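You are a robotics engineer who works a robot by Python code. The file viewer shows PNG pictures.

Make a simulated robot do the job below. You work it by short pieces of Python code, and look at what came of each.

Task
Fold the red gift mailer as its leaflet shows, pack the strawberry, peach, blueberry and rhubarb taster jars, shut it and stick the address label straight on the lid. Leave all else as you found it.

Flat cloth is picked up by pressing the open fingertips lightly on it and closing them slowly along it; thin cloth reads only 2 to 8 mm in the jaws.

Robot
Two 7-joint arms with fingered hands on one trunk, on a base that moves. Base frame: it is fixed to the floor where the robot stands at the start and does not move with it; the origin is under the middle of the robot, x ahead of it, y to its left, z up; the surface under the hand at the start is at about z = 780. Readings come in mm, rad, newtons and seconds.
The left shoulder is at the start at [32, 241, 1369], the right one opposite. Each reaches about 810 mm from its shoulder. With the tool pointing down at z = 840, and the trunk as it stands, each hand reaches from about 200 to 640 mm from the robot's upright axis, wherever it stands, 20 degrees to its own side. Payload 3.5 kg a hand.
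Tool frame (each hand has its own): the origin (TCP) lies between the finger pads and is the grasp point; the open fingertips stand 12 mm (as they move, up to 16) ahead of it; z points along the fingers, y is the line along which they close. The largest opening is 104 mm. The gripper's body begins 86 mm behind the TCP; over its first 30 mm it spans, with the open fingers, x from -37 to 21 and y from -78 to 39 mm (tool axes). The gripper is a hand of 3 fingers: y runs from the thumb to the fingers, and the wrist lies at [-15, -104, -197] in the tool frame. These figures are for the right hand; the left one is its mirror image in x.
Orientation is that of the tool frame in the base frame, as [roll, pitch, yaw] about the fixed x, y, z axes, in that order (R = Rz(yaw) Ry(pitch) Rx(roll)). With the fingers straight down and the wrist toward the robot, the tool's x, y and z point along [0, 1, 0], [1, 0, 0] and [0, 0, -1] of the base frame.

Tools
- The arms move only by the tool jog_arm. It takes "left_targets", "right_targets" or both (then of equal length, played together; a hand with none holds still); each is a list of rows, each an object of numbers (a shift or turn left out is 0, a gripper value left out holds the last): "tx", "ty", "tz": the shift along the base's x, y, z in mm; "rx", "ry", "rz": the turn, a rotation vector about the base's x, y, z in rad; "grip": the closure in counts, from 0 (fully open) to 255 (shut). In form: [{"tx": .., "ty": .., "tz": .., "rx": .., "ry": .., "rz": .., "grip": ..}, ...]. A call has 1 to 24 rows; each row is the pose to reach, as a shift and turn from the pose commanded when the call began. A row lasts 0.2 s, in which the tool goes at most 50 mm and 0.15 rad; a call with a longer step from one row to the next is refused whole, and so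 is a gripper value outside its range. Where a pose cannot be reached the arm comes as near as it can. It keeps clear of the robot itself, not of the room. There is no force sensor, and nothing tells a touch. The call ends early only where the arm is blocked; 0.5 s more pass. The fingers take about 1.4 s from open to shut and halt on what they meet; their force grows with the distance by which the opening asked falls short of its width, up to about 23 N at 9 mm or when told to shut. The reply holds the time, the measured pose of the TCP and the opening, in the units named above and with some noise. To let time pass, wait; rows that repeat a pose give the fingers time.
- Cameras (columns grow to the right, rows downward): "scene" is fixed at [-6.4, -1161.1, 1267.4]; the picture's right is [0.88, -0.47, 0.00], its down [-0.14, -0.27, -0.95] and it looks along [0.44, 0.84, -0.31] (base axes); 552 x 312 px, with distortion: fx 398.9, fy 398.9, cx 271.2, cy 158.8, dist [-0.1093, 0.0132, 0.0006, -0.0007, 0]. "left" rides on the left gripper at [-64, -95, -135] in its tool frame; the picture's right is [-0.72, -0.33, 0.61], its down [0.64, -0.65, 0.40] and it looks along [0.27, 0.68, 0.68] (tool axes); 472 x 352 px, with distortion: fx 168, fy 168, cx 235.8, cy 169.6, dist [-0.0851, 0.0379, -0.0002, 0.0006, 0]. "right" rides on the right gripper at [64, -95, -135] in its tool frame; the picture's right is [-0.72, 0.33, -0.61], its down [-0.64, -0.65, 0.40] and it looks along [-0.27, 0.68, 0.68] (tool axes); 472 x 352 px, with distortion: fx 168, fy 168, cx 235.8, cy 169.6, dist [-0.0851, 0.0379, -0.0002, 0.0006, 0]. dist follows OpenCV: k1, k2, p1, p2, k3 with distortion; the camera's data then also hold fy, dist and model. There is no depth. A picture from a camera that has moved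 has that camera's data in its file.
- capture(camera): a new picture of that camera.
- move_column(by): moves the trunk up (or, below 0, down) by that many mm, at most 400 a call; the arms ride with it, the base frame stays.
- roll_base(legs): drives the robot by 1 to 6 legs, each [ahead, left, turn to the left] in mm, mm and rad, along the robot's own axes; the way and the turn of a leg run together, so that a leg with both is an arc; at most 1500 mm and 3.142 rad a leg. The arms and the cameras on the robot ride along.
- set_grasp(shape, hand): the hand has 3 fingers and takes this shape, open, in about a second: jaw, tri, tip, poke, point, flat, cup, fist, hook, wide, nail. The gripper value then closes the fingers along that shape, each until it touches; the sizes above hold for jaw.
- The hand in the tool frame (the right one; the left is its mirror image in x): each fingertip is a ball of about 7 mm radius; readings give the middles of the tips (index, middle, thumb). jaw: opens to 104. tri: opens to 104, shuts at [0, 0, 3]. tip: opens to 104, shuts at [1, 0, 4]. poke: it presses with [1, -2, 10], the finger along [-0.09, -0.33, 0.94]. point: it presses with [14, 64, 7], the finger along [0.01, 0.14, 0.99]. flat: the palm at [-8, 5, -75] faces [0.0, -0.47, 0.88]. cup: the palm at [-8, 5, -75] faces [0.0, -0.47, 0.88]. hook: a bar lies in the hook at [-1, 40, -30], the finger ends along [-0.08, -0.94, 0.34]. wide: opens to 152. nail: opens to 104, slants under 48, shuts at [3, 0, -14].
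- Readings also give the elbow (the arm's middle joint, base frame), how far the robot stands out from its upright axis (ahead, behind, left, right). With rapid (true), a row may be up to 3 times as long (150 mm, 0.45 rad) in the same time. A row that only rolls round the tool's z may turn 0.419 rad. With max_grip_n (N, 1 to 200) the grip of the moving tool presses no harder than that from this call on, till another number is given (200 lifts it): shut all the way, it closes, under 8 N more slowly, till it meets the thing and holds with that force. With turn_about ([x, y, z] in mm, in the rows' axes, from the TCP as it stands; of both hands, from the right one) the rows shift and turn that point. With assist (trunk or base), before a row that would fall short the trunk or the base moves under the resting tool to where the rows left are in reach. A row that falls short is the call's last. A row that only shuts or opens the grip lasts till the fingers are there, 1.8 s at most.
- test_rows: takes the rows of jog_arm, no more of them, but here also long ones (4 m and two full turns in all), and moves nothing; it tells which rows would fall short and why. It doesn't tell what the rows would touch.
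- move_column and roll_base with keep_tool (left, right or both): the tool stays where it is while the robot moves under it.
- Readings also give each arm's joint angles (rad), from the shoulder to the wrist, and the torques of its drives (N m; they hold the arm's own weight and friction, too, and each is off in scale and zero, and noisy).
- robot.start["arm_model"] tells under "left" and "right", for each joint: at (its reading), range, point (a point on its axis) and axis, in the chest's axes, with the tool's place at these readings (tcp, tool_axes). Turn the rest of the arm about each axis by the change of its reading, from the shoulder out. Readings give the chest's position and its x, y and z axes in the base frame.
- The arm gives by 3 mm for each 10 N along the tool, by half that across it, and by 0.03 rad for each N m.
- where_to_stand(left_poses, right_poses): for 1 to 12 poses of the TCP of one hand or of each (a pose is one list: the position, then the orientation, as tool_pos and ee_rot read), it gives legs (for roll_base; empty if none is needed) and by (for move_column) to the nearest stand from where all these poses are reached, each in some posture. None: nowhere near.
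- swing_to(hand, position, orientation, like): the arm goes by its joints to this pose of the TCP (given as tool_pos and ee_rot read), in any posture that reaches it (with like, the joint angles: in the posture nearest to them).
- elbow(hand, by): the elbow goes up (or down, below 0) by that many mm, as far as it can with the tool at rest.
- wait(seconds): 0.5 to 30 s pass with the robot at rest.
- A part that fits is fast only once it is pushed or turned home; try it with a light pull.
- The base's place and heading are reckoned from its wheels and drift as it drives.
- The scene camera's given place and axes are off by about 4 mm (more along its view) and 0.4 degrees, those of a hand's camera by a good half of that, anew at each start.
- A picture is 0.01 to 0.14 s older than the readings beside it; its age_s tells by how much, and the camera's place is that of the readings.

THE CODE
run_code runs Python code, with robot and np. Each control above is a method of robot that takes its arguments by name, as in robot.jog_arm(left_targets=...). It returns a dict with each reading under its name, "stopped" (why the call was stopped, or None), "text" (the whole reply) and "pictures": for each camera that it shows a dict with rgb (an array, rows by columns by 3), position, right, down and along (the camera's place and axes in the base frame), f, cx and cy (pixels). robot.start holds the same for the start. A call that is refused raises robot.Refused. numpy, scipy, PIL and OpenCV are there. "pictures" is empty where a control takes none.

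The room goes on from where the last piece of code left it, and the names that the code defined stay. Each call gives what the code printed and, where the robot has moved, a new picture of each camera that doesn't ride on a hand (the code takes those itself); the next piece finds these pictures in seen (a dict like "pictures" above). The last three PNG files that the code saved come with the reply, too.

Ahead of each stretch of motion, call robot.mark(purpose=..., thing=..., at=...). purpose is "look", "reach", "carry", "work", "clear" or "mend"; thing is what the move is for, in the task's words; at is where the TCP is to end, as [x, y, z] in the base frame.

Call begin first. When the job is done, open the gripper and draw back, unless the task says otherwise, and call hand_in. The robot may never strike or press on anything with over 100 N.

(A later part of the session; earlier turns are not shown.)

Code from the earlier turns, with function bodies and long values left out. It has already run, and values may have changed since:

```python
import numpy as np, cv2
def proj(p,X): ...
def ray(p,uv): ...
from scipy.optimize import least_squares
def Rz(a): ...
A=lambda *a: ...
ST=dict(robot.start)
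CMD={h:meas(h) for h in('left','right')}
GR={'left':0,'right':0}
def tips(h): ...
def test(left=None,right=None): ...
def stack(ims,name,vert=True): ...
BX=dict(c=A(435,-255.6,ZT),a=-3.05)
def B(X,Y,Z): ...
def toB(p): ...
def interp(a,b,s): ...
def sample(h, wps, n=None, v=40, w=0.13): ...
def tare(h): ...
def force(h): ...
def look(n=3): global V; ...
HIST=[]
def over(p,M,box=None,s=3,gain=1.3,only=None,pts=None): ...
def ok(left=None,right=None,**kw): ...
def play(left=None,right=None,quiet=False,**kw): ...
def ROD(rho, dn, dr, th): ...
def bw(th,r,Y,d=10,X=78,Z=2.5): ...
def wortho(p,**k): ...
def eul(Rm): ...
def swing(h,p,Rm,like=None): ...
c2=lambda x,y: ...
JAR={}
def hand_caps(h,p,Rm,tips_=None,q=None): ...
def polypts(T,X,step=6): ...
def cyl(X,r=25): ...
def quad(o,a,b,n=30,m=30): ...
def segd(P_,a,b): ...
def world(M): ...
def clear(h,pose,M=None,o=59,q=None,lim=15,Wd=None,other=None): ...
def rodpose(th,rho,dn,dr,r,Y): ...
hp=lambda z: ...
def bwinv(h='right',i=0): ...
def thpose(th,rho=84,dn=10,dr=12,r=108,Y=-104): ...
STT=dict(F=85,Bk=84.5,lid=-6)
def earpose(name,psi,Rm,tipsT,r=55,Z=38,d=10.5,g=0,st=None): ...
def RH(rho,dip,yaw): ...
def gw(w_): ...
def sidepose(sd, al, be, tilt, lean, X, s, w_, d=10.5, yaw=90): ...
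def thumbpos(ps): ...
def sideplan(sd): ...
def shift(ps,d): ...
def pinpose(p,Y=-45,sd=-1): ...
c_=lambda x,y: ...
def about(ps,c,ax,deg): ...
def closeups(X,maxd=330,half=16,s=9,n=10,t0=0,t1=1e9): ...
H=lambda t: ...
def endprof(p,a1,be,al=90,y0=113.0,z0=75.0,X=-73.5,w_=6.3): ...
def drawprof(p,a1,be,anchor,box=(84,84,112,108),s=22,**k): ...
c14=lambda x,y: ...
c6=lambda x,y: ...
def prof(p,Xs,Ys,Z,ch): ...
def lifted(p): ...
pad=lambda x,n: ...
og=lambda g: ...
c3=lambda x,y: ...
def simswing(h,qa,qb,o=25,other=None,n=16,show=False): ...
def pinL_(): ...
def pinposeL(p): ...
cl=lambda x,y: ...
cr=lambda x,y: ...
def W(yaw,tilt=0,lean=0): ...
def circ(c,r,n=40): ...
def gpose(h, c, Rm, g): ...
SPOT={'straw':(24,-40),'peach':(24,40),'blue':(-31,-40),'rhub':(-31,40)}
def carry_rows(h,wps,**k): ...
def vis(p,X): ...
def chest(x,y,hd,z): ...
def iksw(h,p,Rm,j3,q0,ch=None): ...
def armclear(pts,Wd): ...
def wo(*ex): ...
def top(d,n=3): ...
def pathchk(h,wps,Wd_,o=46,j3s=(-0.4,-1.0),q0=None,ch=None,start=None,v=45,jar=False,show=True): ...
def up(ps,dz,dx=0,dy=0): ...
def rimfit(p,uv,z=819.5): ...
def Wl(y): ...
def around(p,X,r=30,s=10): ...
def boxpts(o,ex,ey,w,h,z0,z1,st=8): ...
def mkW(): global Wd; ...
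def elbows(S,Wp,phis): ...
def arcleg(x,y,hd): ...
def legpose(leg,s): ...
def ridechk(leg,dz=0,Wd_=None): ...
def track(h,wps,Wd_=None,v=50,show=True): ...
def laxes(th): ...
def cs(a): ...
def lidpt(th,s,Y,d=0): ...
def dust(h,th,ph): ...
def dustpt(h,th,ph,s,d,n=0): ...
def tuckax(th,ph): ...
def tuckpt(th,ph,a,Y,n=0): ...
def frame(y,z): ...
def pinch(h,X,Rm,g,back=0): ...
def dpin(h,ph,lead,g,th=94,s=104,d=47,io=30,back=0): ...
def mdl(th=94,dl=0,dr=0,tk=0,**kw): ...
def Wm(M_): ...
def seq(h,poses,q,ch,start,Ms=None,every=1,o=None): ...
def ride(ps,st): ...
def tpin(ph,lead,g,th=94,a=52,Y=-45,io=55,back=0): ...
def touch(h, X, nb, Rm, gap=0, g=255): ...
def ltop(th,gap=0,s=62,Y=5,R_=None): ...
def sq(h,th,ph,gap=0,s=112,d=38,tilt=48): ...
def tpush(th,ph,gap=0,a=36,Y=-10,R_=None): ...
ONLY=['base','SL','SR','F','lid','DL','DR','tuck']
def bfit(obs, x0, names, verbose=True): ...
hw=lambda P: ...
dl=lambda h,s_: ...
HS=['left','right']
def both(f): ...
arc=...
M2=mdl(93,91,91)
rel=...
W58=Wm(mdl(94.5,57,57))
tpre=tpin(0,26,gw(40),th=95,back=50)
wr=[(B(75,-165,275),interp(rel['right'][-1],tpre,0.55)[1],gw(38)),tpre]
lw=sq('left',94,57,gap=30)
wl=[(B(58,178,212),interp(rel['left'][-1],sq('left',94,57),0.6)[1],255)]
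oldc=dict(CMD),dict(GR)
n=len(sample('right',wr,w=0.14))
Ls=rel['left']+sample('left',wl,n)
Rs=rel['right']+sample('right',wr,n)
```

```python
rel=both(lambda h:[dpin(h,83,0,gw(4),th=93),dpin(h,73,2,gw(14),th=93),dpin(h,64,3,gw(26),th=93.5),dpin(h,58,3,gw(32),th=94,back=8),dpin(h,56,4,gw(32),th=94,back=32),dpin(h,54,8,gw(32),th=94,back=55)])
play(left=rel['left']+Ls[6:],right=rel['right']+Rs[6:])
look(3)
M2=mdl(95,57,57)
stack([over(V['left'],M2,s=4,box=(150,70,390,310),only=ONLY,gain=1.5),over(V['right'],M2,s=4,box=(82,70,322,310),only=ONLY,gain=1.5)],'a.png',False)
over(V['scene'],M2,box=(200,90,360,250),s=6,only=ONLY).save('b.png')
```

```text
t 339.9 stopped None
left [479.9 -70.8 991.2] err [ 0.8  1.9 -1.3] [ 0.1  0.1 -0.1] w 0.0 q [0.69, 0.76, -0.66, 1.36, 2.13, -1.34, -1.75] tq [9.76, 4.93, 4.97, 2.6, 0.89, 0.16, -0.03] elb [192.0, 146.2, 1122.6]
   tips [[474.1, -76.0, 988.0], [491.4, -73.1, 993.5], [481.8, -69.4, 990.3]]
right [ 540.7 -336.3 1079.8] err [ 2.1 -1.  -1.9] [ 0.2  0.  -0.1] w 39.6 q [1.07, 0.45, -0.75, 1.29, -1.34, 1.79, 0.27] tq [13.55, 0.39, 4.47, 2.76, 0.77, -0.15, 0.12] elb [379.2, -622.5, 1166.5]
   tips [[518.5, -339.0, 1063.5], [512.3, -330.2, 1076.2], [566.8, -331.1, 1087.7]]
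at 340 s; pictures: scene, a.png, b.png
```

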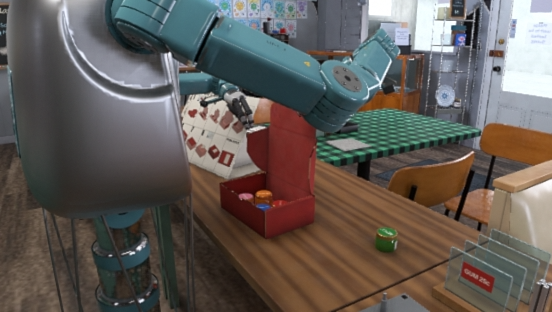

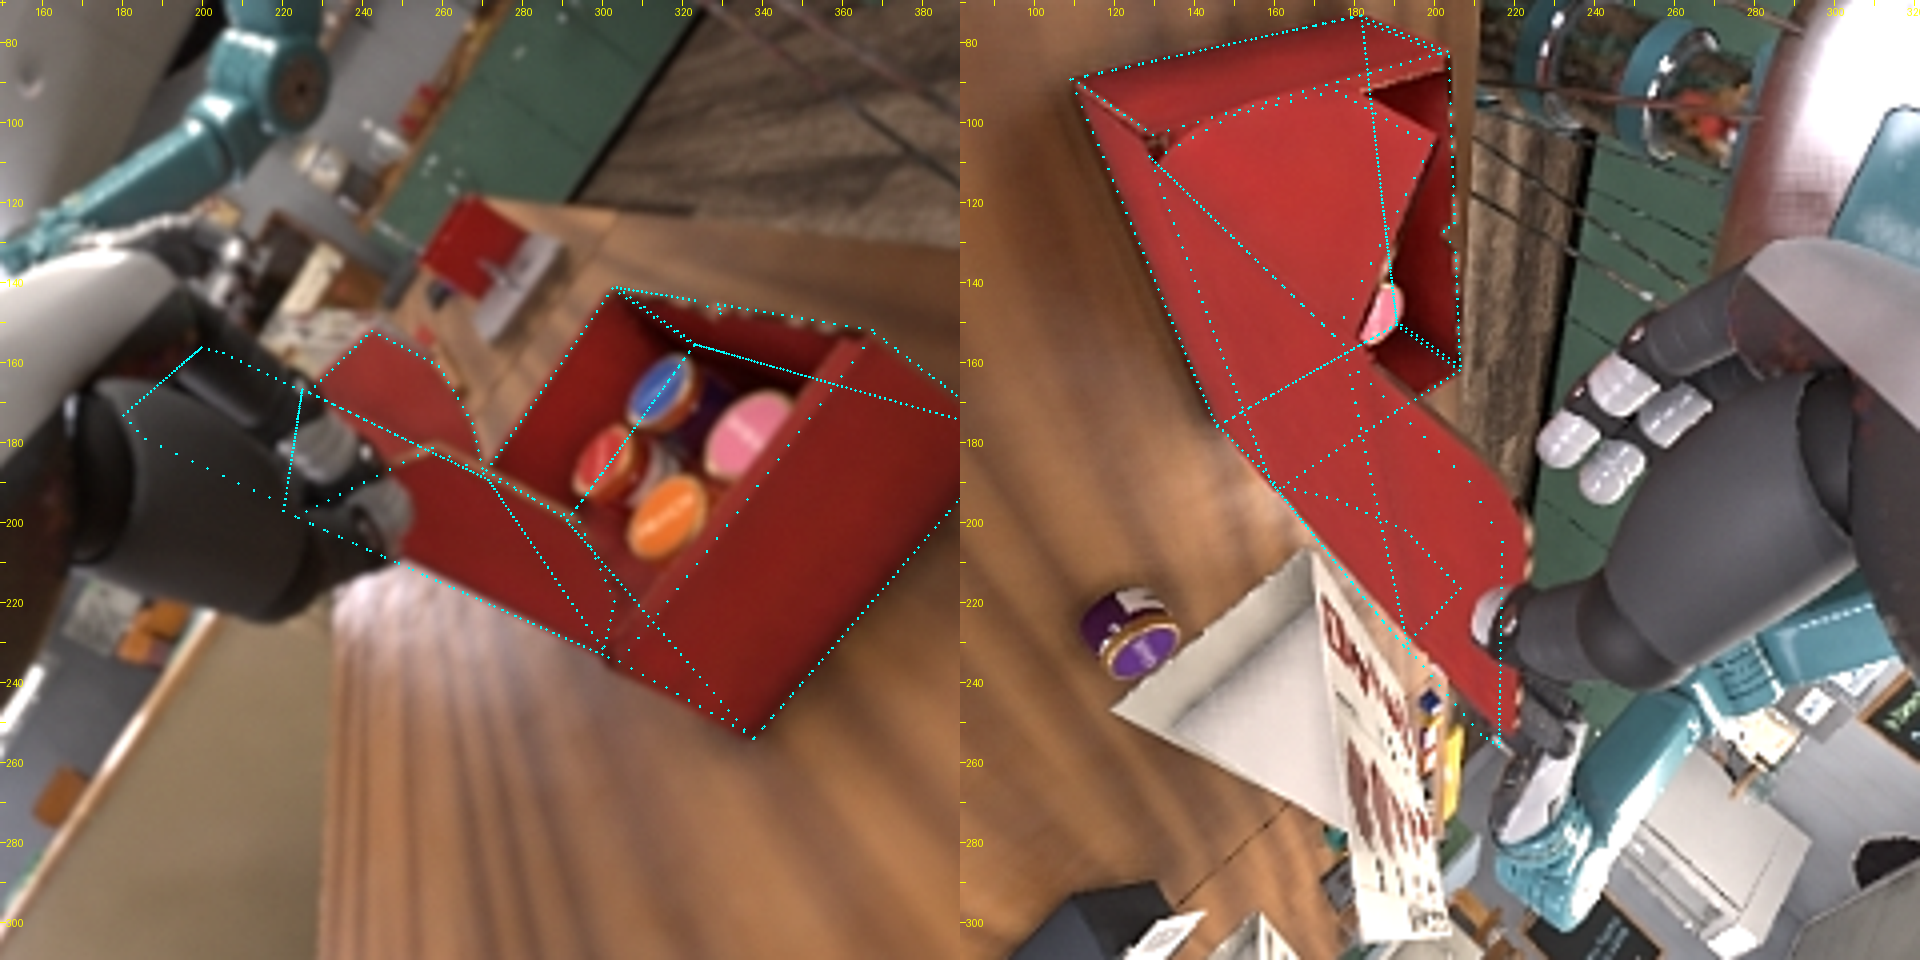

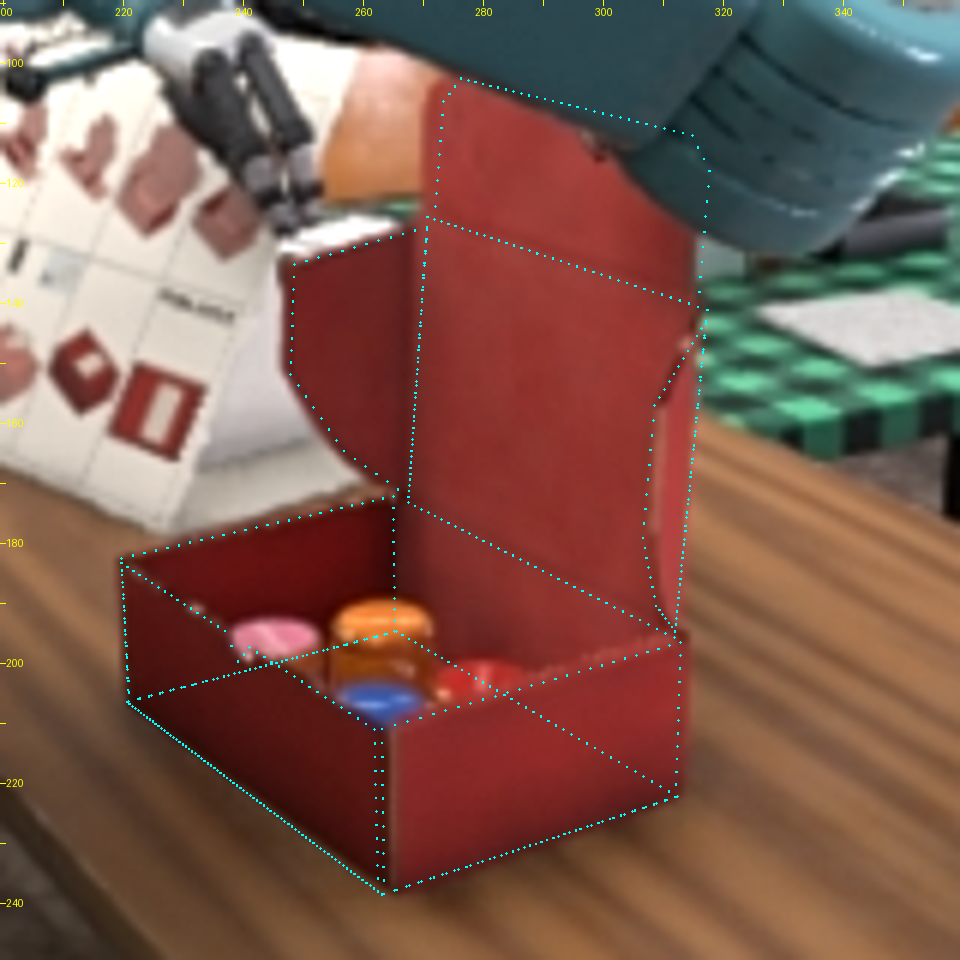

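```python
def edgeres(p,a,b,uv):
    d=ray(p,uv)[0]; nn=np.cross(a-p['position'],b-p['position']); return p['f']*(nn@d)/np.linalg.norm(nn)
pr=V['right']; ps_=V['scene']; pt=HIST[[round(t) for t,_ in HIST].index(303)][1]['scene']
def f(x):
    th,T=x; a,b=B(*tuckpt(th,0,T,-80)),B(*tuckpt(th,0,T,80))
    o=[edgeres(pr,a,b,(223,205)),edgeres(pr,a,b,(220.5,248))]
    o+=[0.5*edgeres(ps_,B(*tuckpt(th,0,0,100)),B(*tuckpt(th,0,50,100)),(269.3,112))]
    a,b=B(*tuckpt(94,0,T,-80)),B(*tuckpt(94,0,T,80)); o+=[edgeres(pt,a,b,(290,106))]
    return o
s=least_squares(f,[93,71]); print(s.x,s.fun)
TH=float(np.round(s.x[0],1))
P3=[tpin(0,25,gw(40),th=TH,back=25),tpin(0,24,gw(38),th=TH,back=5),tpin(1,23,gw(30),th=TH)]
print(top(clear('right',P3[1],None,o=26,Wd=Wm(mdl(TH,54,54)),lim=30),5),top(clear('right',P3[0],None,o=26,Wd=Wm(mdl(TH,54,54)),lim=30),5))
tarc=[tpin(ph,ld,255,th=TH-dt) for ph,ld,dt in [(3,21,0),(5,19,0),(7,17,0),(8,16,0),(15,14,.5),(23,12,1),(31,10,1.5),(39,8,2),(48,6,2.5),(57,4,3),(66,2,3.5),(74,1,4),(82,0,4.3),(89,0,4.6),(96,0,5),(103,0,5),(110,0,5)]]
print(ok(right=P3+tarc))
```

```text
[92.6 69.4] [ 0.2 -0.1 -0.6  0.2]
{'thumb/tuck': 10, 'thumbtip/tuck': 13, 'thumbbase/tuck': 14, 'idxtip/tuck': 14, 'idx/tuck': 16} {'thumbtip/tuck': 9, 'thumb/tuck': 11, 'idxtip/tuck': 18, 'idx/tuck': 20, 'midtip/tuck': 24}
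True
at 340 s; pictures: scene
```

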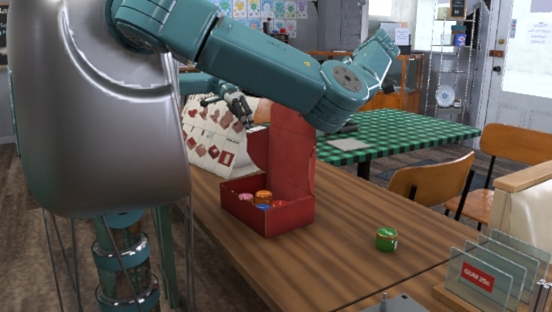

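```python
play(right=P3,quiet=True)
robot.mark(purpose='work',thing='tuck flap of the mailer lid',at=[float(x) for x in tarc[-1][0]])
tare('right')
play(right=tarc[:8]); print(force('right'))
look(2)
M2=mdl(TH-2,54,54,39)
stack([over(V['left'],M2,s=4,box=(150,70,390,310),only=ONLY,gain=1.5),over(V['right'],M2,s=4,box=(62,50,302,290),only=ONLY,gain=1.5)],'a.png',False)
over(V['scene'],M2,box=(200,90,360,250),s=6,only=ONLY).save('b.png')
```

```text
t 343.2 stopped None
right [ 494.6 -297.6 1046.9] err [-1.4  1.4  2.6] [0.3 0.1 0.3] w 0.8 q [0.83, 0.58, -0.8, 1.85, -1.66, 1.41, 0.28] tq [8.71, 3.3, 3.65, 0.41, -0.92, 0.45, 0.1] elb [335.8, -664.1, 1123.5]
   tips [[499.5, -301.7, 1034.4], [487.4, -291.1, 1051.6], [504.5, -296.3, 1050.2]]
[-2.2  3.6  9.1]
at 343 s; pictures: scene, a.png, b.png
```

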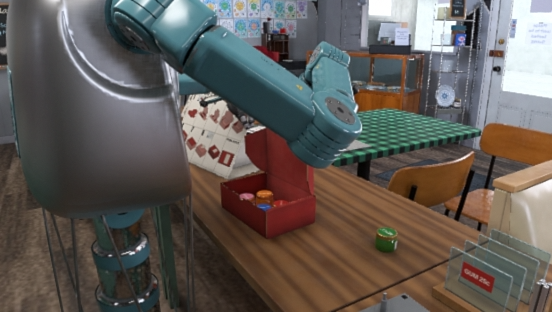

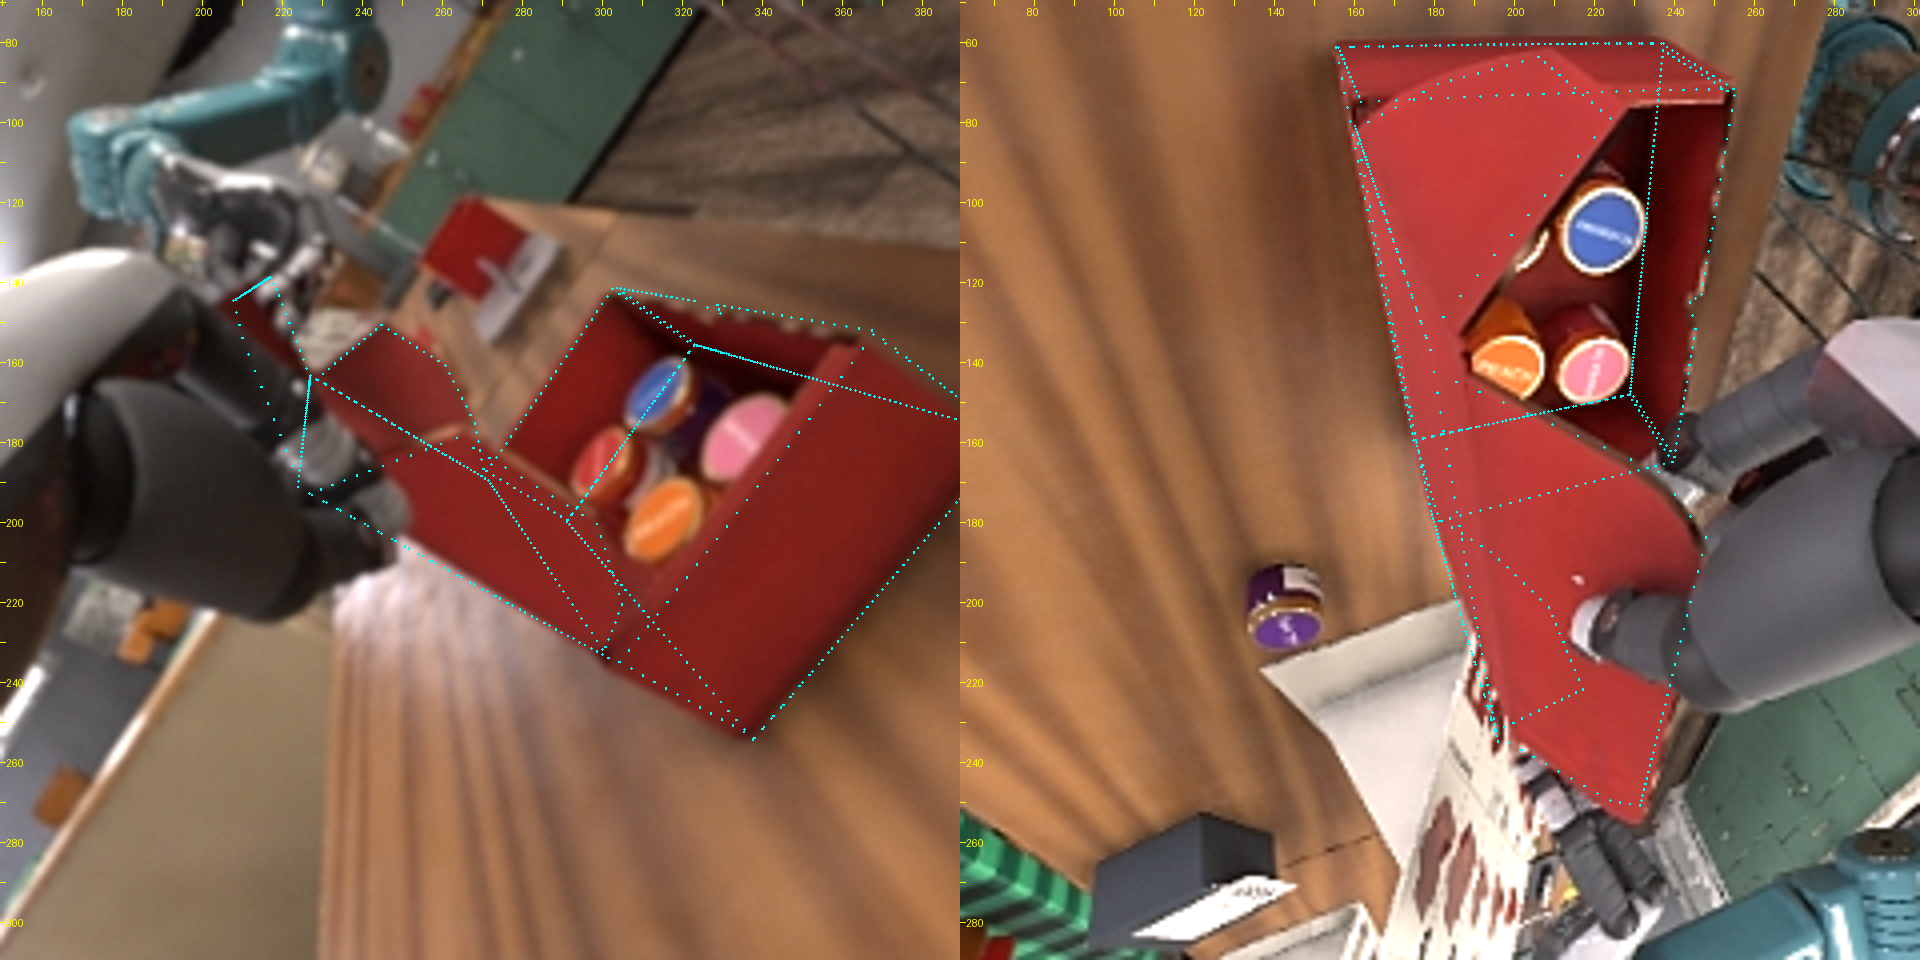

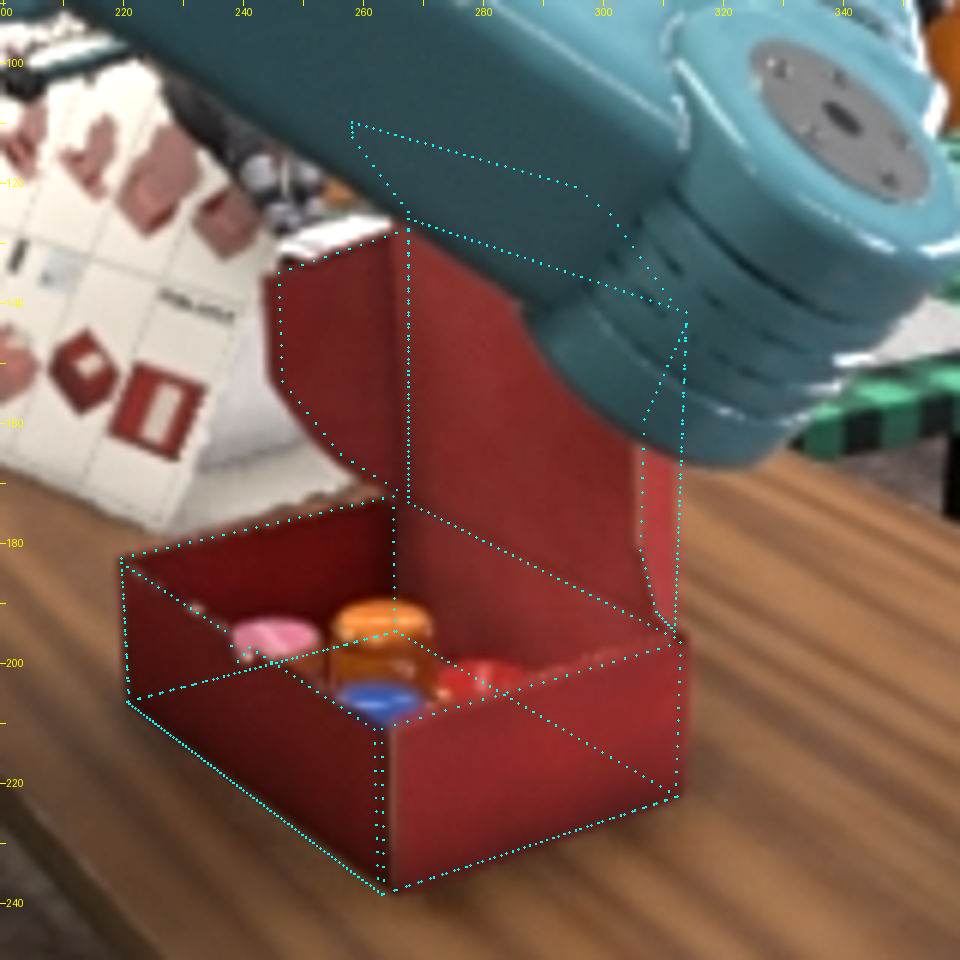

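```python
ta2=[tpin(ph,ld,255,th=TH-dt) for ph,ld,dt in [(48,6,2.3),(57,4,2.6),(66,2,2.9),(74,1,3.2),(82,0,3.4),(90,0,3.4),(98,0,3.4),(106,-1,3.4),(112,-2,3.4),(116,-3,3.4)]]
if ok(right=ta2):
    play(right=ta2); print(force('right'))
    look(2)
    M2=mdl(TH-4,54,54,113)
    stack([over(V['left'],M2,s=4,box=(150,70,390,310),only=ONLY,gain=1.5),over(V['right'],M2,s=3,box=(82,20,402,340),only=ONLY,gain=1.5)],'a.png',False)
    over(V['scene'],M2,box=(200,90,360,250),s=6,only=ONLY).save('b.png')
```

```text
t 345.9 stopped None
right [ 480.4 -301.8  983.1] err [ 2.1 -0.8  3.9] [ 0.2 -0.6  0.2] w 1.4 q [0.1, 0.6, -0.72, 2.02, -2.81, 0.41, -0.23] tq [2.72, 2.03, 1.43, 2.98, 0.05, 0.49, 0.02] elb [168.3, -689.3, 1040.7]
   tips [[487.2, -301.0, 982.0], [474.1, -294.8, 976.1], [477.4, -300.1, 991.2]]
[24.3 16.2  0.8]
at 346 s; pictures: scene, a.png, b.png
```

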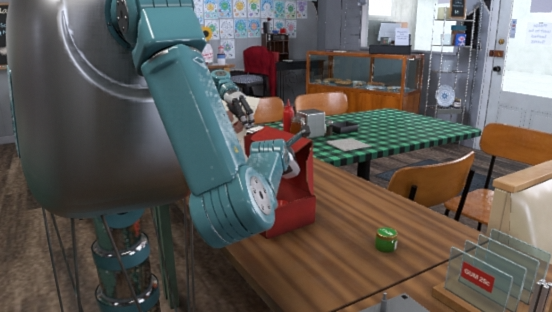

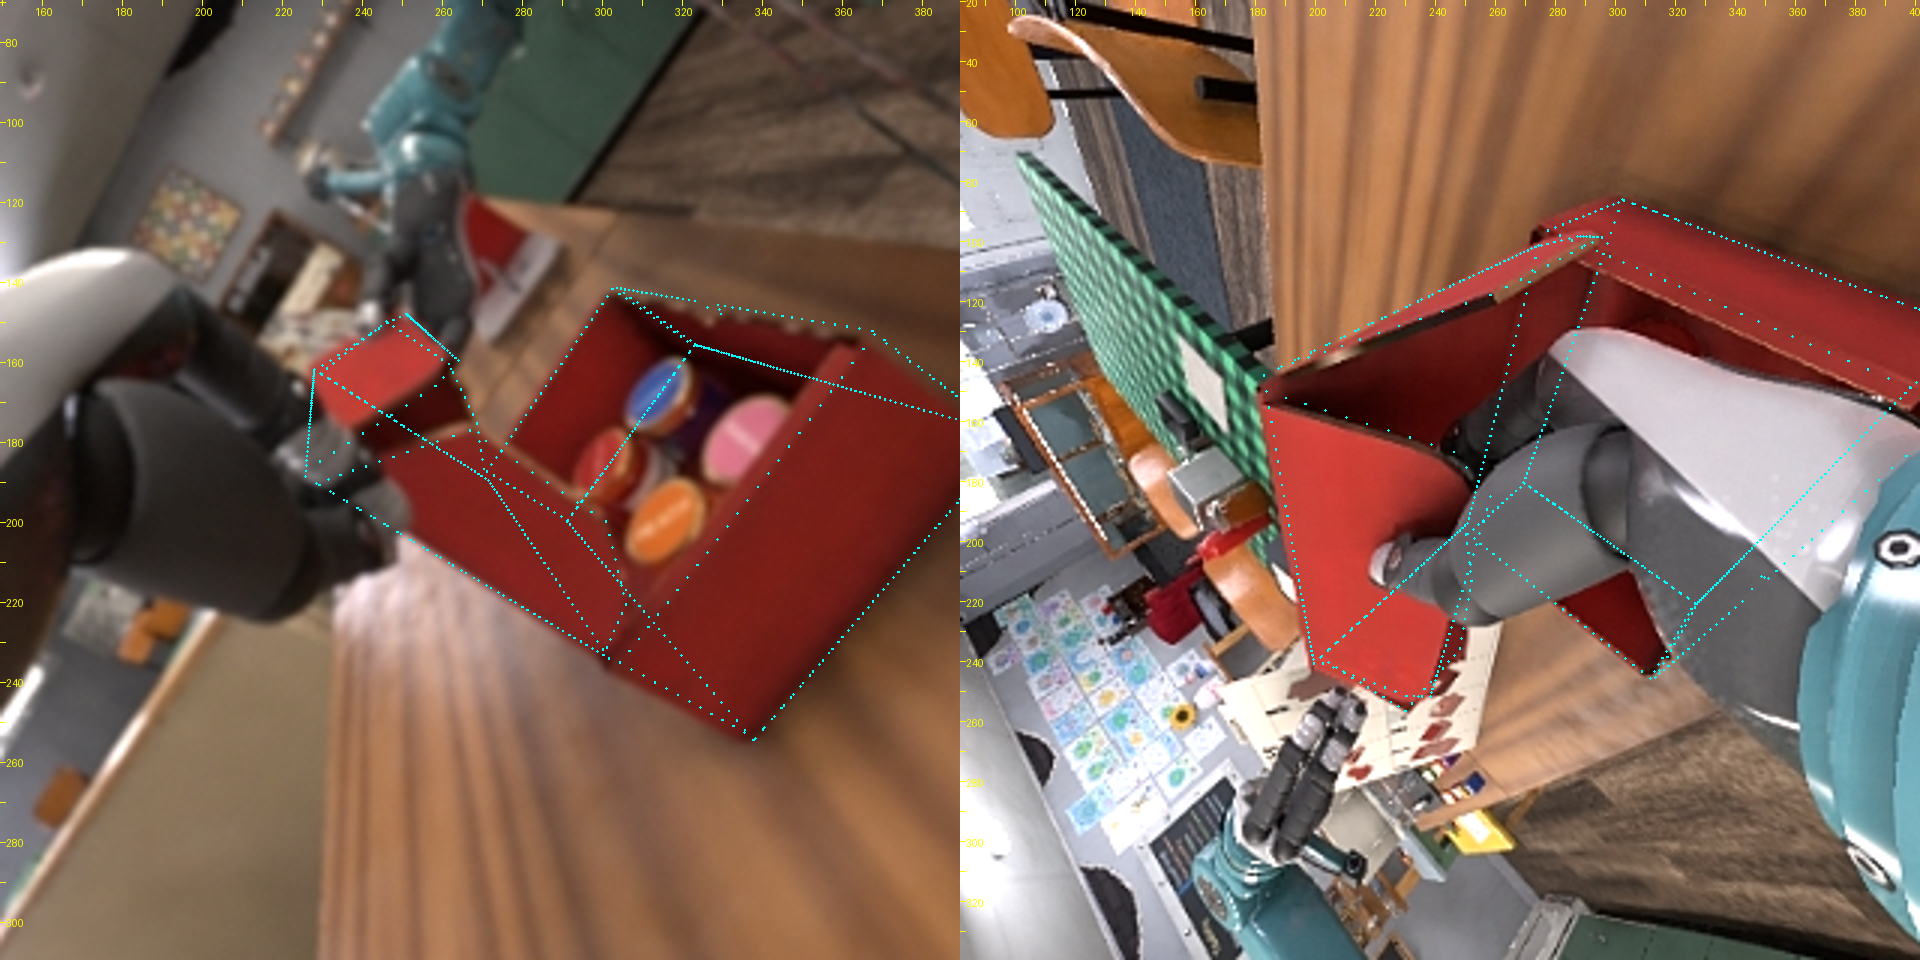

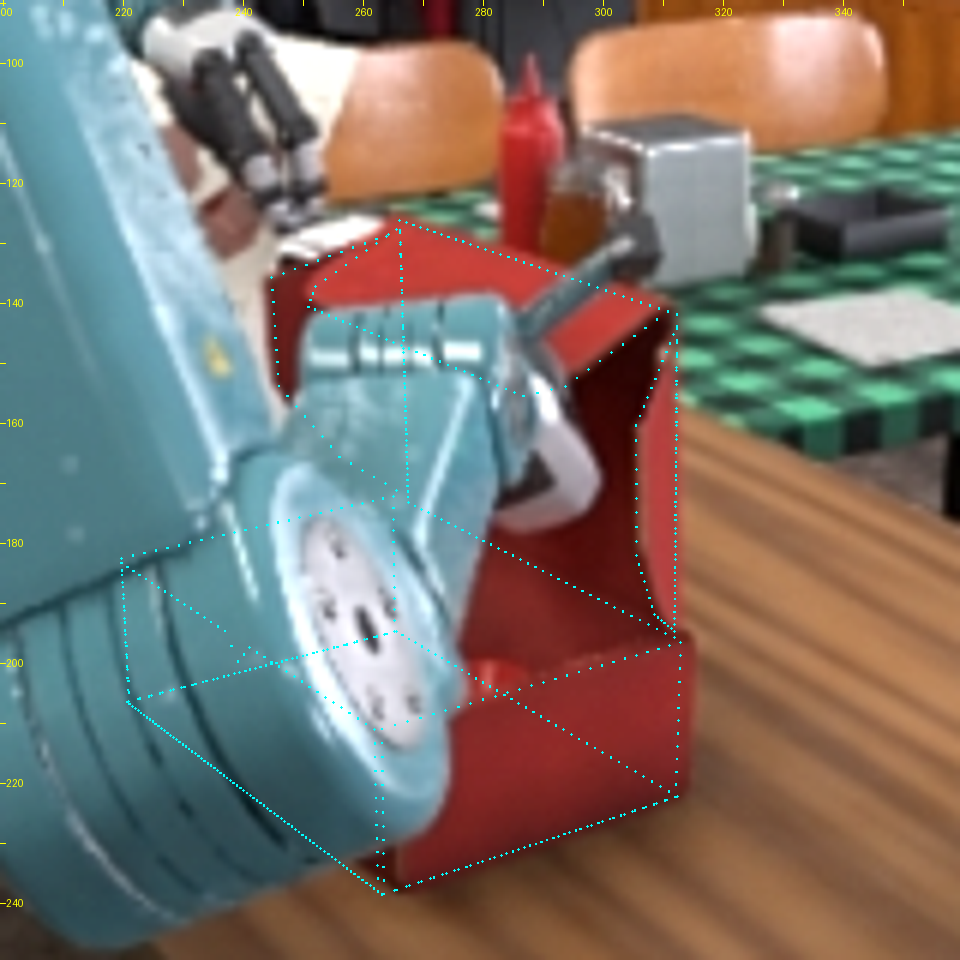

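```python
RSQ=frame(A(0,-0.42,-0.9),A(0.1,0.9,-0.42))
_sq=sq
def sq2(h,th,ph,gap=0):
    if h=='left': return _sq(h,th,ph,gap,s=113,d=37)
    return touch(h,dustpt(h,th,ph,117,35),dust(h,th,ph)[1],RSQ,gap)
trel=[tpin(108,-2,255,th=TH-3),tpin(100,-2,gw(4),th=TH-2.5),tpin(91,-1,gw(12),th=TH-2),tpin(82,0,gw(24),th=TH-1.5),tpin(76,0,gw(30),th=TH-1,back=8),tpin(75,0,gw(30),th=TH-1,back=35),tpin(75,0,gw(26),th=TH-1,back=62)]
W75=Wm(mdl(TH,54,54,75))
rpre=sq2('right',TH,54,gap=16); lpre=sq2('left',TH,54,gap=14)
wr=[(B(10,-150,238),interp(trel[-1],rpre,0.5)[1],255),(B(48,-160,215),RSQ,255),rpre]
print([toB(x[0]).round() for x in trel+wr])
track('right',trel+wr,W75); pathchk('right',trel[4:]+wr,W75,o=None,j3s=(-0.7,),v=20,start=trel[3])
pathchk('left',[lpre],W75,o=7,j3s=(-0.7,),v=20)
print(ok(right=trel+wr,left=[lpre]))
```

```text
[array([ 29., -49., 206.]), array([ 29., -49., 213.]), array([ 29., -49., 222.]), array([ 31., -49., 231.]), array([ 29., -55., 238.]), array([ 15., -77., 243.]), array([  -0., -100.,  248.]), array([  10., -150.,  238.]), array([  48., -160.,  215.]), array([  81., -148.,  198.])]
[ 476. -301.  990.] 0 [0.17, 0.63, -0.73, 2.11, -2.67, 0.66, -0.14] [ 186. -697. 1048.] {'fore/tuck': 135, 'fore/DR': 136}
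[ 476. -301. 1000.] 0 [0.27, 0.64, -0.72, 2.16, -2.49, 0.88, -0.05] [ 212. -697. 1056.] {'fore/tuck': 135, 'fore/DR': 144}
[ 478. -301. 1012.] 0 [0.39, 0.63, -0.7, 2.16, -2.3, 1.07, 0.04] [ 240. -691. 1065.] {'fore/tuck': 139, 'fore/DR': 154}
[ 468. -326. 1023.] 0 [0.41, 0.71, -0.65, 2.21, -2.13, 1.16, 0.09] [ 243. -711. 1080.] {'fore/tuck': 167, 'fore/DR': 179}
[ 456. -364. 1026.] 0 [0.36, 0.85, -0.58, 2.26, -2.0, 1.13, -0.01] [ 228. -746. 1104.] {'fore/tuck': 200, 'fore/DR': 205}
[ 465. -392. 1021.] 0 [0.41, 0.92, -0.57, 2.18, -1.86, 1.19, -0.28] [ 236. -759. 1123.] {'fore/tuck': 212, 'fore/DR': 213}
[ 481. -406. 1011.] 0 [0.51, 0.9, -0.61, 2.05, -1.81, 1.28, -0.52] [ 254. -753. 1129.] {'fore/tuck': 211, 'fore/DR': 211}
[ 503. -409.  998.] 0 [0.63, 0.84, -0.68, 1.91, -1.82, 1.38, -0.73] [ 279. -735. 1129.] {'fore/tuck': 201, 'fore/DR': 201}
[ 539. -394.  979.] 0 [0.72, 0.72, -0.74, 1.71, -1.86, 1.39, -0.84] [ 303. -705. 1122.] {'fore/DR': 178, 'fore/tuck': 179}
[ 474. -314. 1020.] [0] [0.45, 0.68, -0.7, 2.17, -2.15, 1.14, 0.1] {'thumbtip/tuck': 12, 'thumb/tuck': 13, 'idx/tuck': 13}
[ 466. -330. 1023.] [0] [0.45, 0.76, -0.7, 2.22, -2.11, 1.11, 0.12] {'thumbtip/tuck': 12, 'idx/tuck': 13, 'idxtip/tuck': 14}
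[ 458. -346. 1027.] [0] [0.43, 0.85, -0.7, 2.26, -2.07, 1.06, 0.12] {'idxtip/tuck': 14, 'thumbtip/tuck': 15, 'midtip/tuck': 21}
[ 455. -363. 1027.] [0] [0.44, 0.92, -0.7, 2.26, -1.99, 1.04, 0.05] {'thumbtip/tuck': 21, 'idxtip/tuck': 22, 'midtip/tuck': 26}
[ 461. -380. 1023.] [0] [0.48, 0.97, -0.7, 2.21, -1.89, 1.06, -0.13] {'thumbtip/tuck': 27, 'idxtip/tuck': 29, 'midtip/tuck': 33}
[ 466. -397. 1020.] [0] [0.52, 1.0, -0.7, 2.16, -1.81, 1.11, -0.3] {'idxtip/DR': 31, 'idx/DR': 36, 'thumbtip/tuck': 37}
[ 478. -405. 1013.] [0] [0.56, 0.97, -0.7, 2.08, -1.78, 1.2, -0.47] {'idxtip/DR': 24, 'idx/DR': 31, 'midtip/DR': 31}
[ 494. -408. 1004.] [0] [0.62, 0.89, -0.7, 1.97, -1.79, 1.3, -0.63] {'idxtip/DR': 16, 'midtip/DR': 16, 'mid/DR': 23}
[ 509. -409.  995.] [0] [0.66, 0.82, -0.7, 1.87, -1.83, 1.39, -0.77] {'midtip/DR': 10, 'thumbtip/DR': 18, 'idxtip/DR': 19}
[ 524. -401.  987.] [0] [0.68, 0.76, -0.7, 1.79, -1.86, 1.41, -0.81] {'midtip/DR': 11, 'thumbtip/DR': 15, 'idxtip/DR': 22}
[ 539. -394.  979.] [0] [0.7, 0.7, -0.7, 1.71, -1.89, 1.42, -0.85] {'midtip/DR': 16, 'thumbtip/DR': 18, 'thumb/DR': 27}
[486. -80. 984.] [0] [0.7, 0.71, -0.7, 1.25, 2.22, -1.34, -1.79] {'idxtip/DL': 20, 'idx/DL': 28, 'midtip/DL': 28}
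[492. -88. 975.] [0] [0.7, 0.65, -0.7, 1.12, 2.29, -1.37, -1.81] {'idxtip/DL': 16, 'idx/DL': 22, 'midtip/DL': 25}
[499. -96. 966.] [0] [0.71, 0.58, -0.7, 0.98, 2.35, -1.41, -1.83] {'idxtip/DL': 13, 'idx/DL': 19, 'midtip/DL': 23}
True
at 346 s; pictures: scene
```

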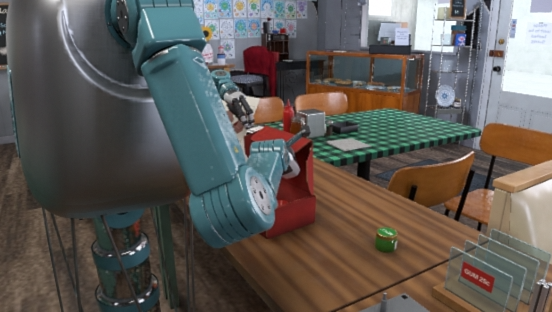

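```python
wr=[(B(10,-152,238),interp(trel[-1],rpre,0.5)[1],255),(B(48,-169,215),RSQ,255),rpre]
def chain(h,first,wps,n=None,**kw):
    old=CMD[h],GR[h]
    if first: CMD[h]=first[-1][:2]; GR[h]=first[-1][2] if first[-1][2] is not None else GR[h]
    o=list(first)+sample(h,wps,n,**kw); CMD[h],GR[h]=old; return o
Rs=chain('right',trel,wr,v=35,w=0.14)
Ls=[CMD['left']+(255,)]*(len(Rs)-5)+sample('left',[lpre],5)
robot.mark(purpose='reach',thing='dust flaps of the mailer lid',at=[float(x) for x in rpre[0]])
play(left=Ls,right=Rs)
look(3)
M2=mdl(TH,54,54,75)
stack([over(V['left'],M2,s=4,box=(150,70,390,310),only=ONLY,gain=1.5),over(V['right'],M2,s=4,box=(130,50,370,290),only=ONLY,gain=1.5)],'a.png',False)
over(V['scene'],M2,box=(200,90,360,250),s=6,only=ONLY).save('b.png')
```

```text
t 349.2 stopped None
left [499.8 -95.1 963.7] err [ 0.9  0.9 -2.7] [-0.2  0.1 -0. ] w 0.0 q [0.69, 0.55, -0.61, 0.96, 2.28, -1.45, -1.82] tq [11.1, 3.52, 3.97, 2.55, 0.87, -0.03, 0.0] elb [218.8, 100.3, 1097.8]
   tips [[494.2, -101.4, 963.3], [511.8, -95.9, 964.2], [502.1, -95.0, 962.6]]
right [ 539.9 -394.6  979. ] err [ 1.2 -0.5  0.5] [ 0.4 -0.  -0.1] w 0.2 q [0.7, 0.7, -0.7, 1.7, -1.87, 1.41, -0.85] tq [10.15, 3.44, 5.12, 3.46, 0.23, -0.45, 0.05] elb [301.6, -700.7, 1117.2]
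   tips [[547.2, -391.1, 976.0], [529.1, -391.6, 976.5], [539.1, -393.1, 980.4]]
at 349 s; pictures: scene, a.png, b.png
```

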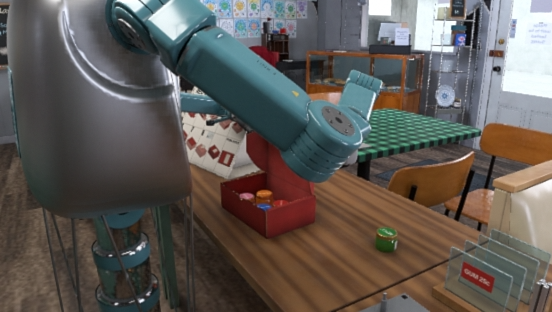

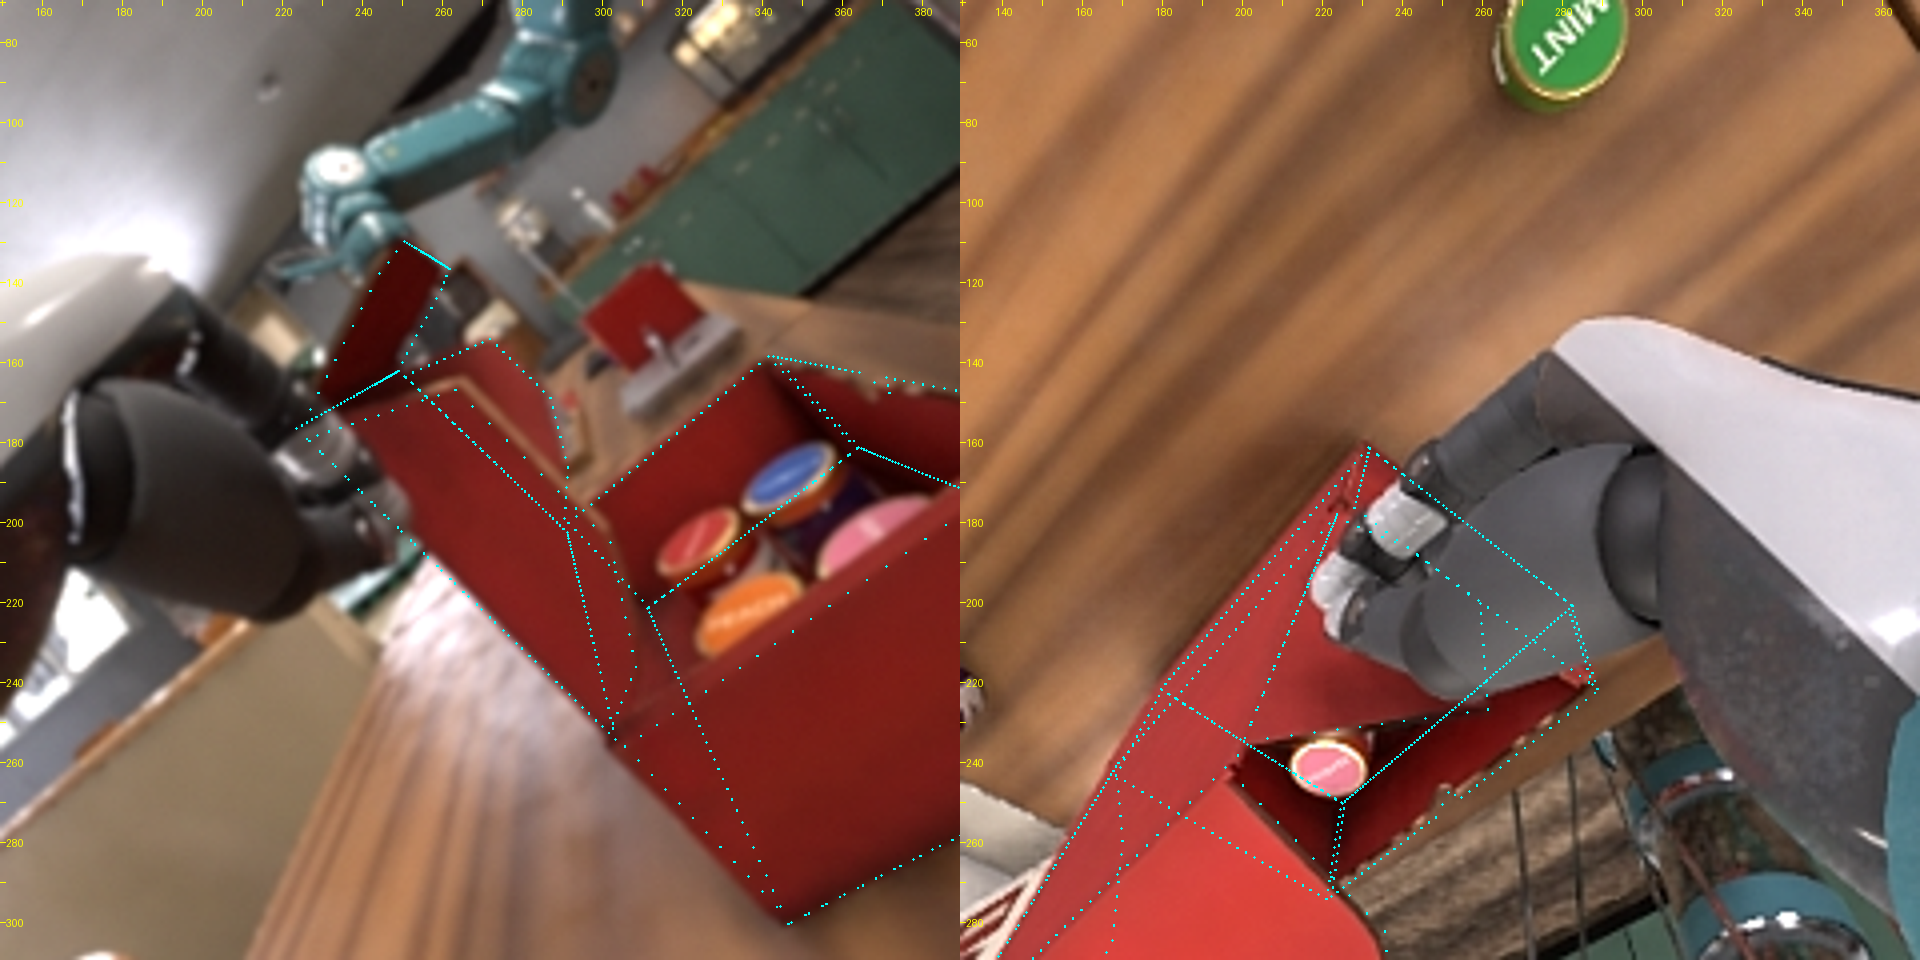

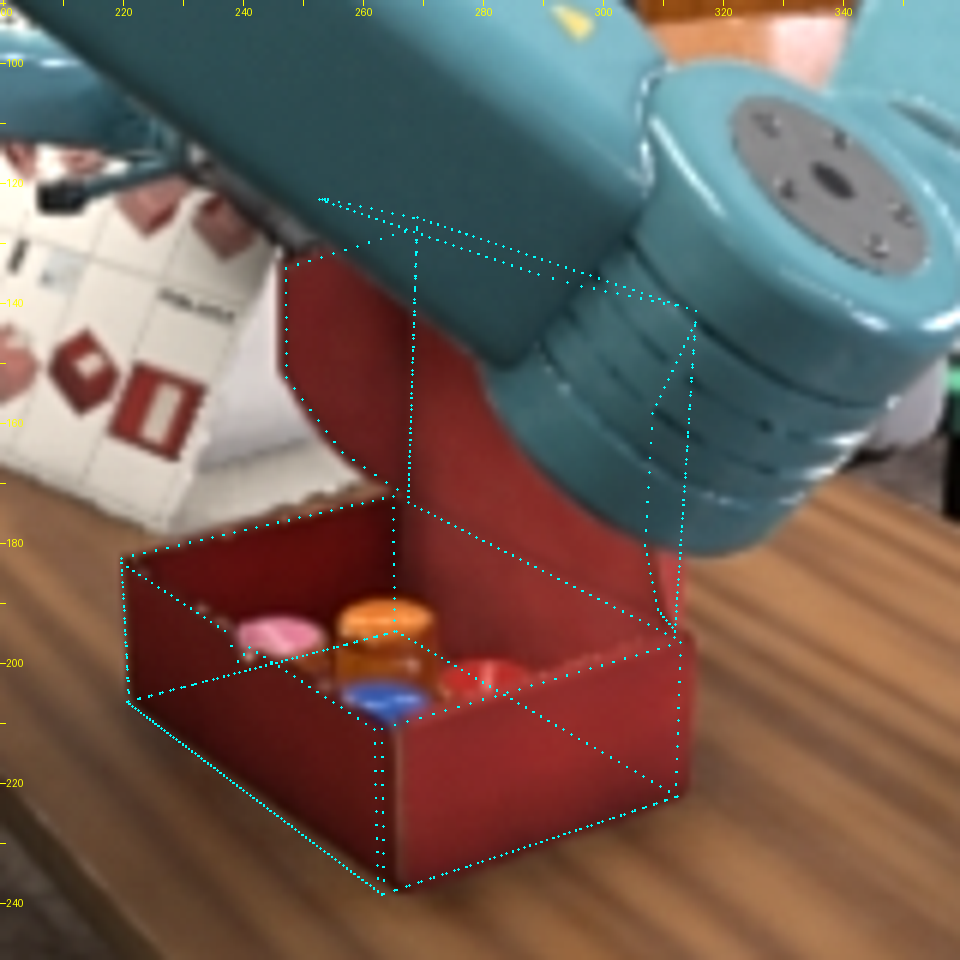

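```python
print(ST['left_fingertips'],ST['right_fingertips'])
def flow(pa,pb,uv,r=7):
    a=cv2.cvtColor(pa['rgb'].astype(np.uint8),cv2.COLOR_RGB2LAB)[...,:2].astype(np.float32).sum(2); b=cv2.cvtColor(pb['rgb'].astype(np.uint8),cv2.COLOR_RGB2LAB)[...,:2].astype(np.float32).sum(2)
    u,v=int(round(uv[0])),int(round(uv[1])); T=a[v-r:v+r+1,u-r:u+r+1]
    def f(x): return (cv2.getRectSubPix(b,(2*r+1,2*r+1),(float(u+x[0]),float(v+x[1])))+x[2]-T).ravel()
    return least_squares(f,[0.3,0.1,0],diff_step=None,x_scale=1,jac=lambda x:np.c_[[(f(x+d)-f(x-d))/0.2 for d in np.eye(3)*0.1]].T).x[:2]
iA=[round(t) for t,_ in HIST].index(331); pa=HIST[iA][1]['scene']; pb=V['scene']
PTS=[A(-78,115,0),A(-78,-115,0),A(78,-115,0),A(-78,115,77),A(-30,-36,43),A(-31,51,43)]
ob=[]
for X in PTS:
    uv=proj(pa,B(*X)); d=flow(pa,pb,uv); print(X,d.round(2)); ob.append((pb,tuple(X),uv+d))
F_=bfit(ob,[0,0,0],['dx','dy','da'])
```

```text
[[-6.3, 3.7, 4.3], [11.8, 1.4, 1.6], [2.2, -0.8, 0.9]] [[7.2, 1.6, 4.4], [-10.8, 0.5, 3.8], [-0.7, -1.9, 0.8]]
[-78. 115.   0.] [1.2 0. ]
[ -78. -115.    0.] [ 1.1 -0.3]
[  78. -115.    0.] [0.5 0.2]
[-78. 115.  77.] [0.8 0.2]
[-30. -36.  43.] [ 0.9 -0.2]
[-31.  51.  43.] [ 0.9 -0.3]
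{'dx': 2.4, 'dy': -0.6, 'da': -0.1} res [[-0.3, -0.1], [-0.2, 0.2], [0.4, -0.3], [0.2, -0.3], [-0.0, 0.1], [-0.0, 0.2]]
at 349 s; pictures: none, as the robot has not moved
```

```python
BX['c']=BX['c']+A(2.4,-0.6,0)
for k in SPOT: JAR[k]=B(*SPOT[k],43)
SHUT={h:np.array(ST[h+'_fingertips']) for h in HS}
def touch(h,X,nb,Rm,gap=0,g=255):
    n=Rz(BX['a'])@nb
    T=SHUT[h]@Rm.T; dd=T@n; wt=np.exp((dd-dd.max())/3.); c=(T*wt[:,None]).sum(0)/wt.sum()
    c=c+n*(dd.max()-c@n)
    return (B(*X)-n*(8.5+gap)-c,Rm,g)
sch=[(92.5,54,2),(92,66,0),(90,78,0),(88,89,0),(85,97,0),(80,99,0),(73,99,0),(66,99,0)]
P4=both(lambda h:[sq2(h,*x) for x in sch])
P5=both(lambda h:[sq2(h,t,99) for t in [60,54,48,42,36,32]])
for h in HS: print(h,[toB(x[0]).round().tolist() for x in P4[h]+P5[h]], top(clear(h,P5[h][-1],None,o=2,Wd=Wm(mdl(32,96,96,75)),lim=14),9))
if ok(left=P4['left']+P5['left'],right=P4['right']+P5['right']):
    robot.mark(purpose='work',thing='mailer lid',at=[float(x) for x in P5['right'][-1][0]])
    play(**P4)
    look(3)
    M2=mdl(66,95,95,75)
    stack([over(V['left'],M2,s=4,box=(170,70,410,310),only=ONLY,gain=1.6),over(V['right'],M2,s=4,box=(130,50,370,290),only=ONLY,gain=1.3)],'a.png',False)
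    over(V['scene'],M2,box=(200,90,360,250),s=6,only=ONLY).save('b.png')
    for h in HS: print(h,[toB(t).round(1) for t in tips(h)])
```

```text
left [[68.0, 141.0, 189.0], [60.0, 134.0, 189.0], [51.0, 127.0, 188.0], [42.0, 120.0, 187.0], [32.0, 114.0, 184.0], [22.0, 112.0, 179.0], [9.0, 112.0, 171.0], [-2.0, 112.0, 162.0], [-11.0, 112.0, 153.0], [-18.0, 112.0, 143.0], [-25.0, 112.0, 132.0], [-30.0, 112.0, 121.0], [-35.0, 112.0, 109.0], [-37.0, 112.0, 101.0]] {'midtip/DL': -3, 'mid/DL': -3, 'idxtip/DL': -1, 'thumbtip/DL': 1, 'idx/DL': 5, 'midprox/lid': 7, 'midprox/DL': 7, 'midprox/tuck': 8, 'mid/lid': 9}
right [[73.0, -139.0, 195.0], [65.0, -132.0, 195.0], [55.0, -126.0, 193.0], [45.0, -118.0, 192.0], [35.0, -113.0, 190.0], [25.0, -112.0, 185.0], [12.0, -112.0, 178.0], [0.0, -112.0, 169.0], [-9.0, -112.0, 160.0], [-17.0, -111.0, 150.0], [-24.0, -111.0, 139.0], [-30.0, -111.0, 128.0], [-34.0, -111.0, 116.0], [-36.0, -111.0, 108.0]] {'thumbtip/DR': -3, 'midtip/DR': -2, 'idxtip/DR': -1, 'thumb/DR': 4, 'thumb/lid': 10, 'idx/DR': 10, 'thumbtip/lid': 13}
t 351.4 stopped None
left [ 429.9 -141.3  940.9] err [ 0.5  4.4 -1.6] [-0.3  0.   0.3] w 0.0 q [0.35, 0.66, -0.57, 1.45, 2.28, -1.17, -2.03] tq [7.11, 1.65, 2.7, 4.04, 0.78, -0.44, 0.05] elb [135.4, 121.2, 1064.6]
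   tips [[428.6, -147.6, 941.0], [441.3, -141.1, 942.1], [432.7, -141.6, 938.8]]
right [ 458.2 -368.6  950.1] err [ 1.5 -1.   1. ] [ 0.1 -0.2  0. ] w 0.2 q [0.52, 0.76, -0.76, 1.99, -2.02, 1.31, -0.66] tq [7.54, 2.48, 3.77, 4.42, 0.53, -0.85, -0.1] elb [260.6, -717.4, 1097.8]
   tips [[465.2, -366.1, 945.9], [449.3, -366.0, 947.1], [458.0, -366.7, 950.8]]
left [array([ -3. , 110.1, 160.5]), array([ 10.4, 115.2, 161.6]), array([  1.8, 115.6, 158.3])]
right [array([   8.7, -111.1,  165.4]), array([  -7.2, -109.2,  166.6]), array([   1.5, -110.9,  170.3])]
at 352 s; pictures: scene, a.png, b.png
```

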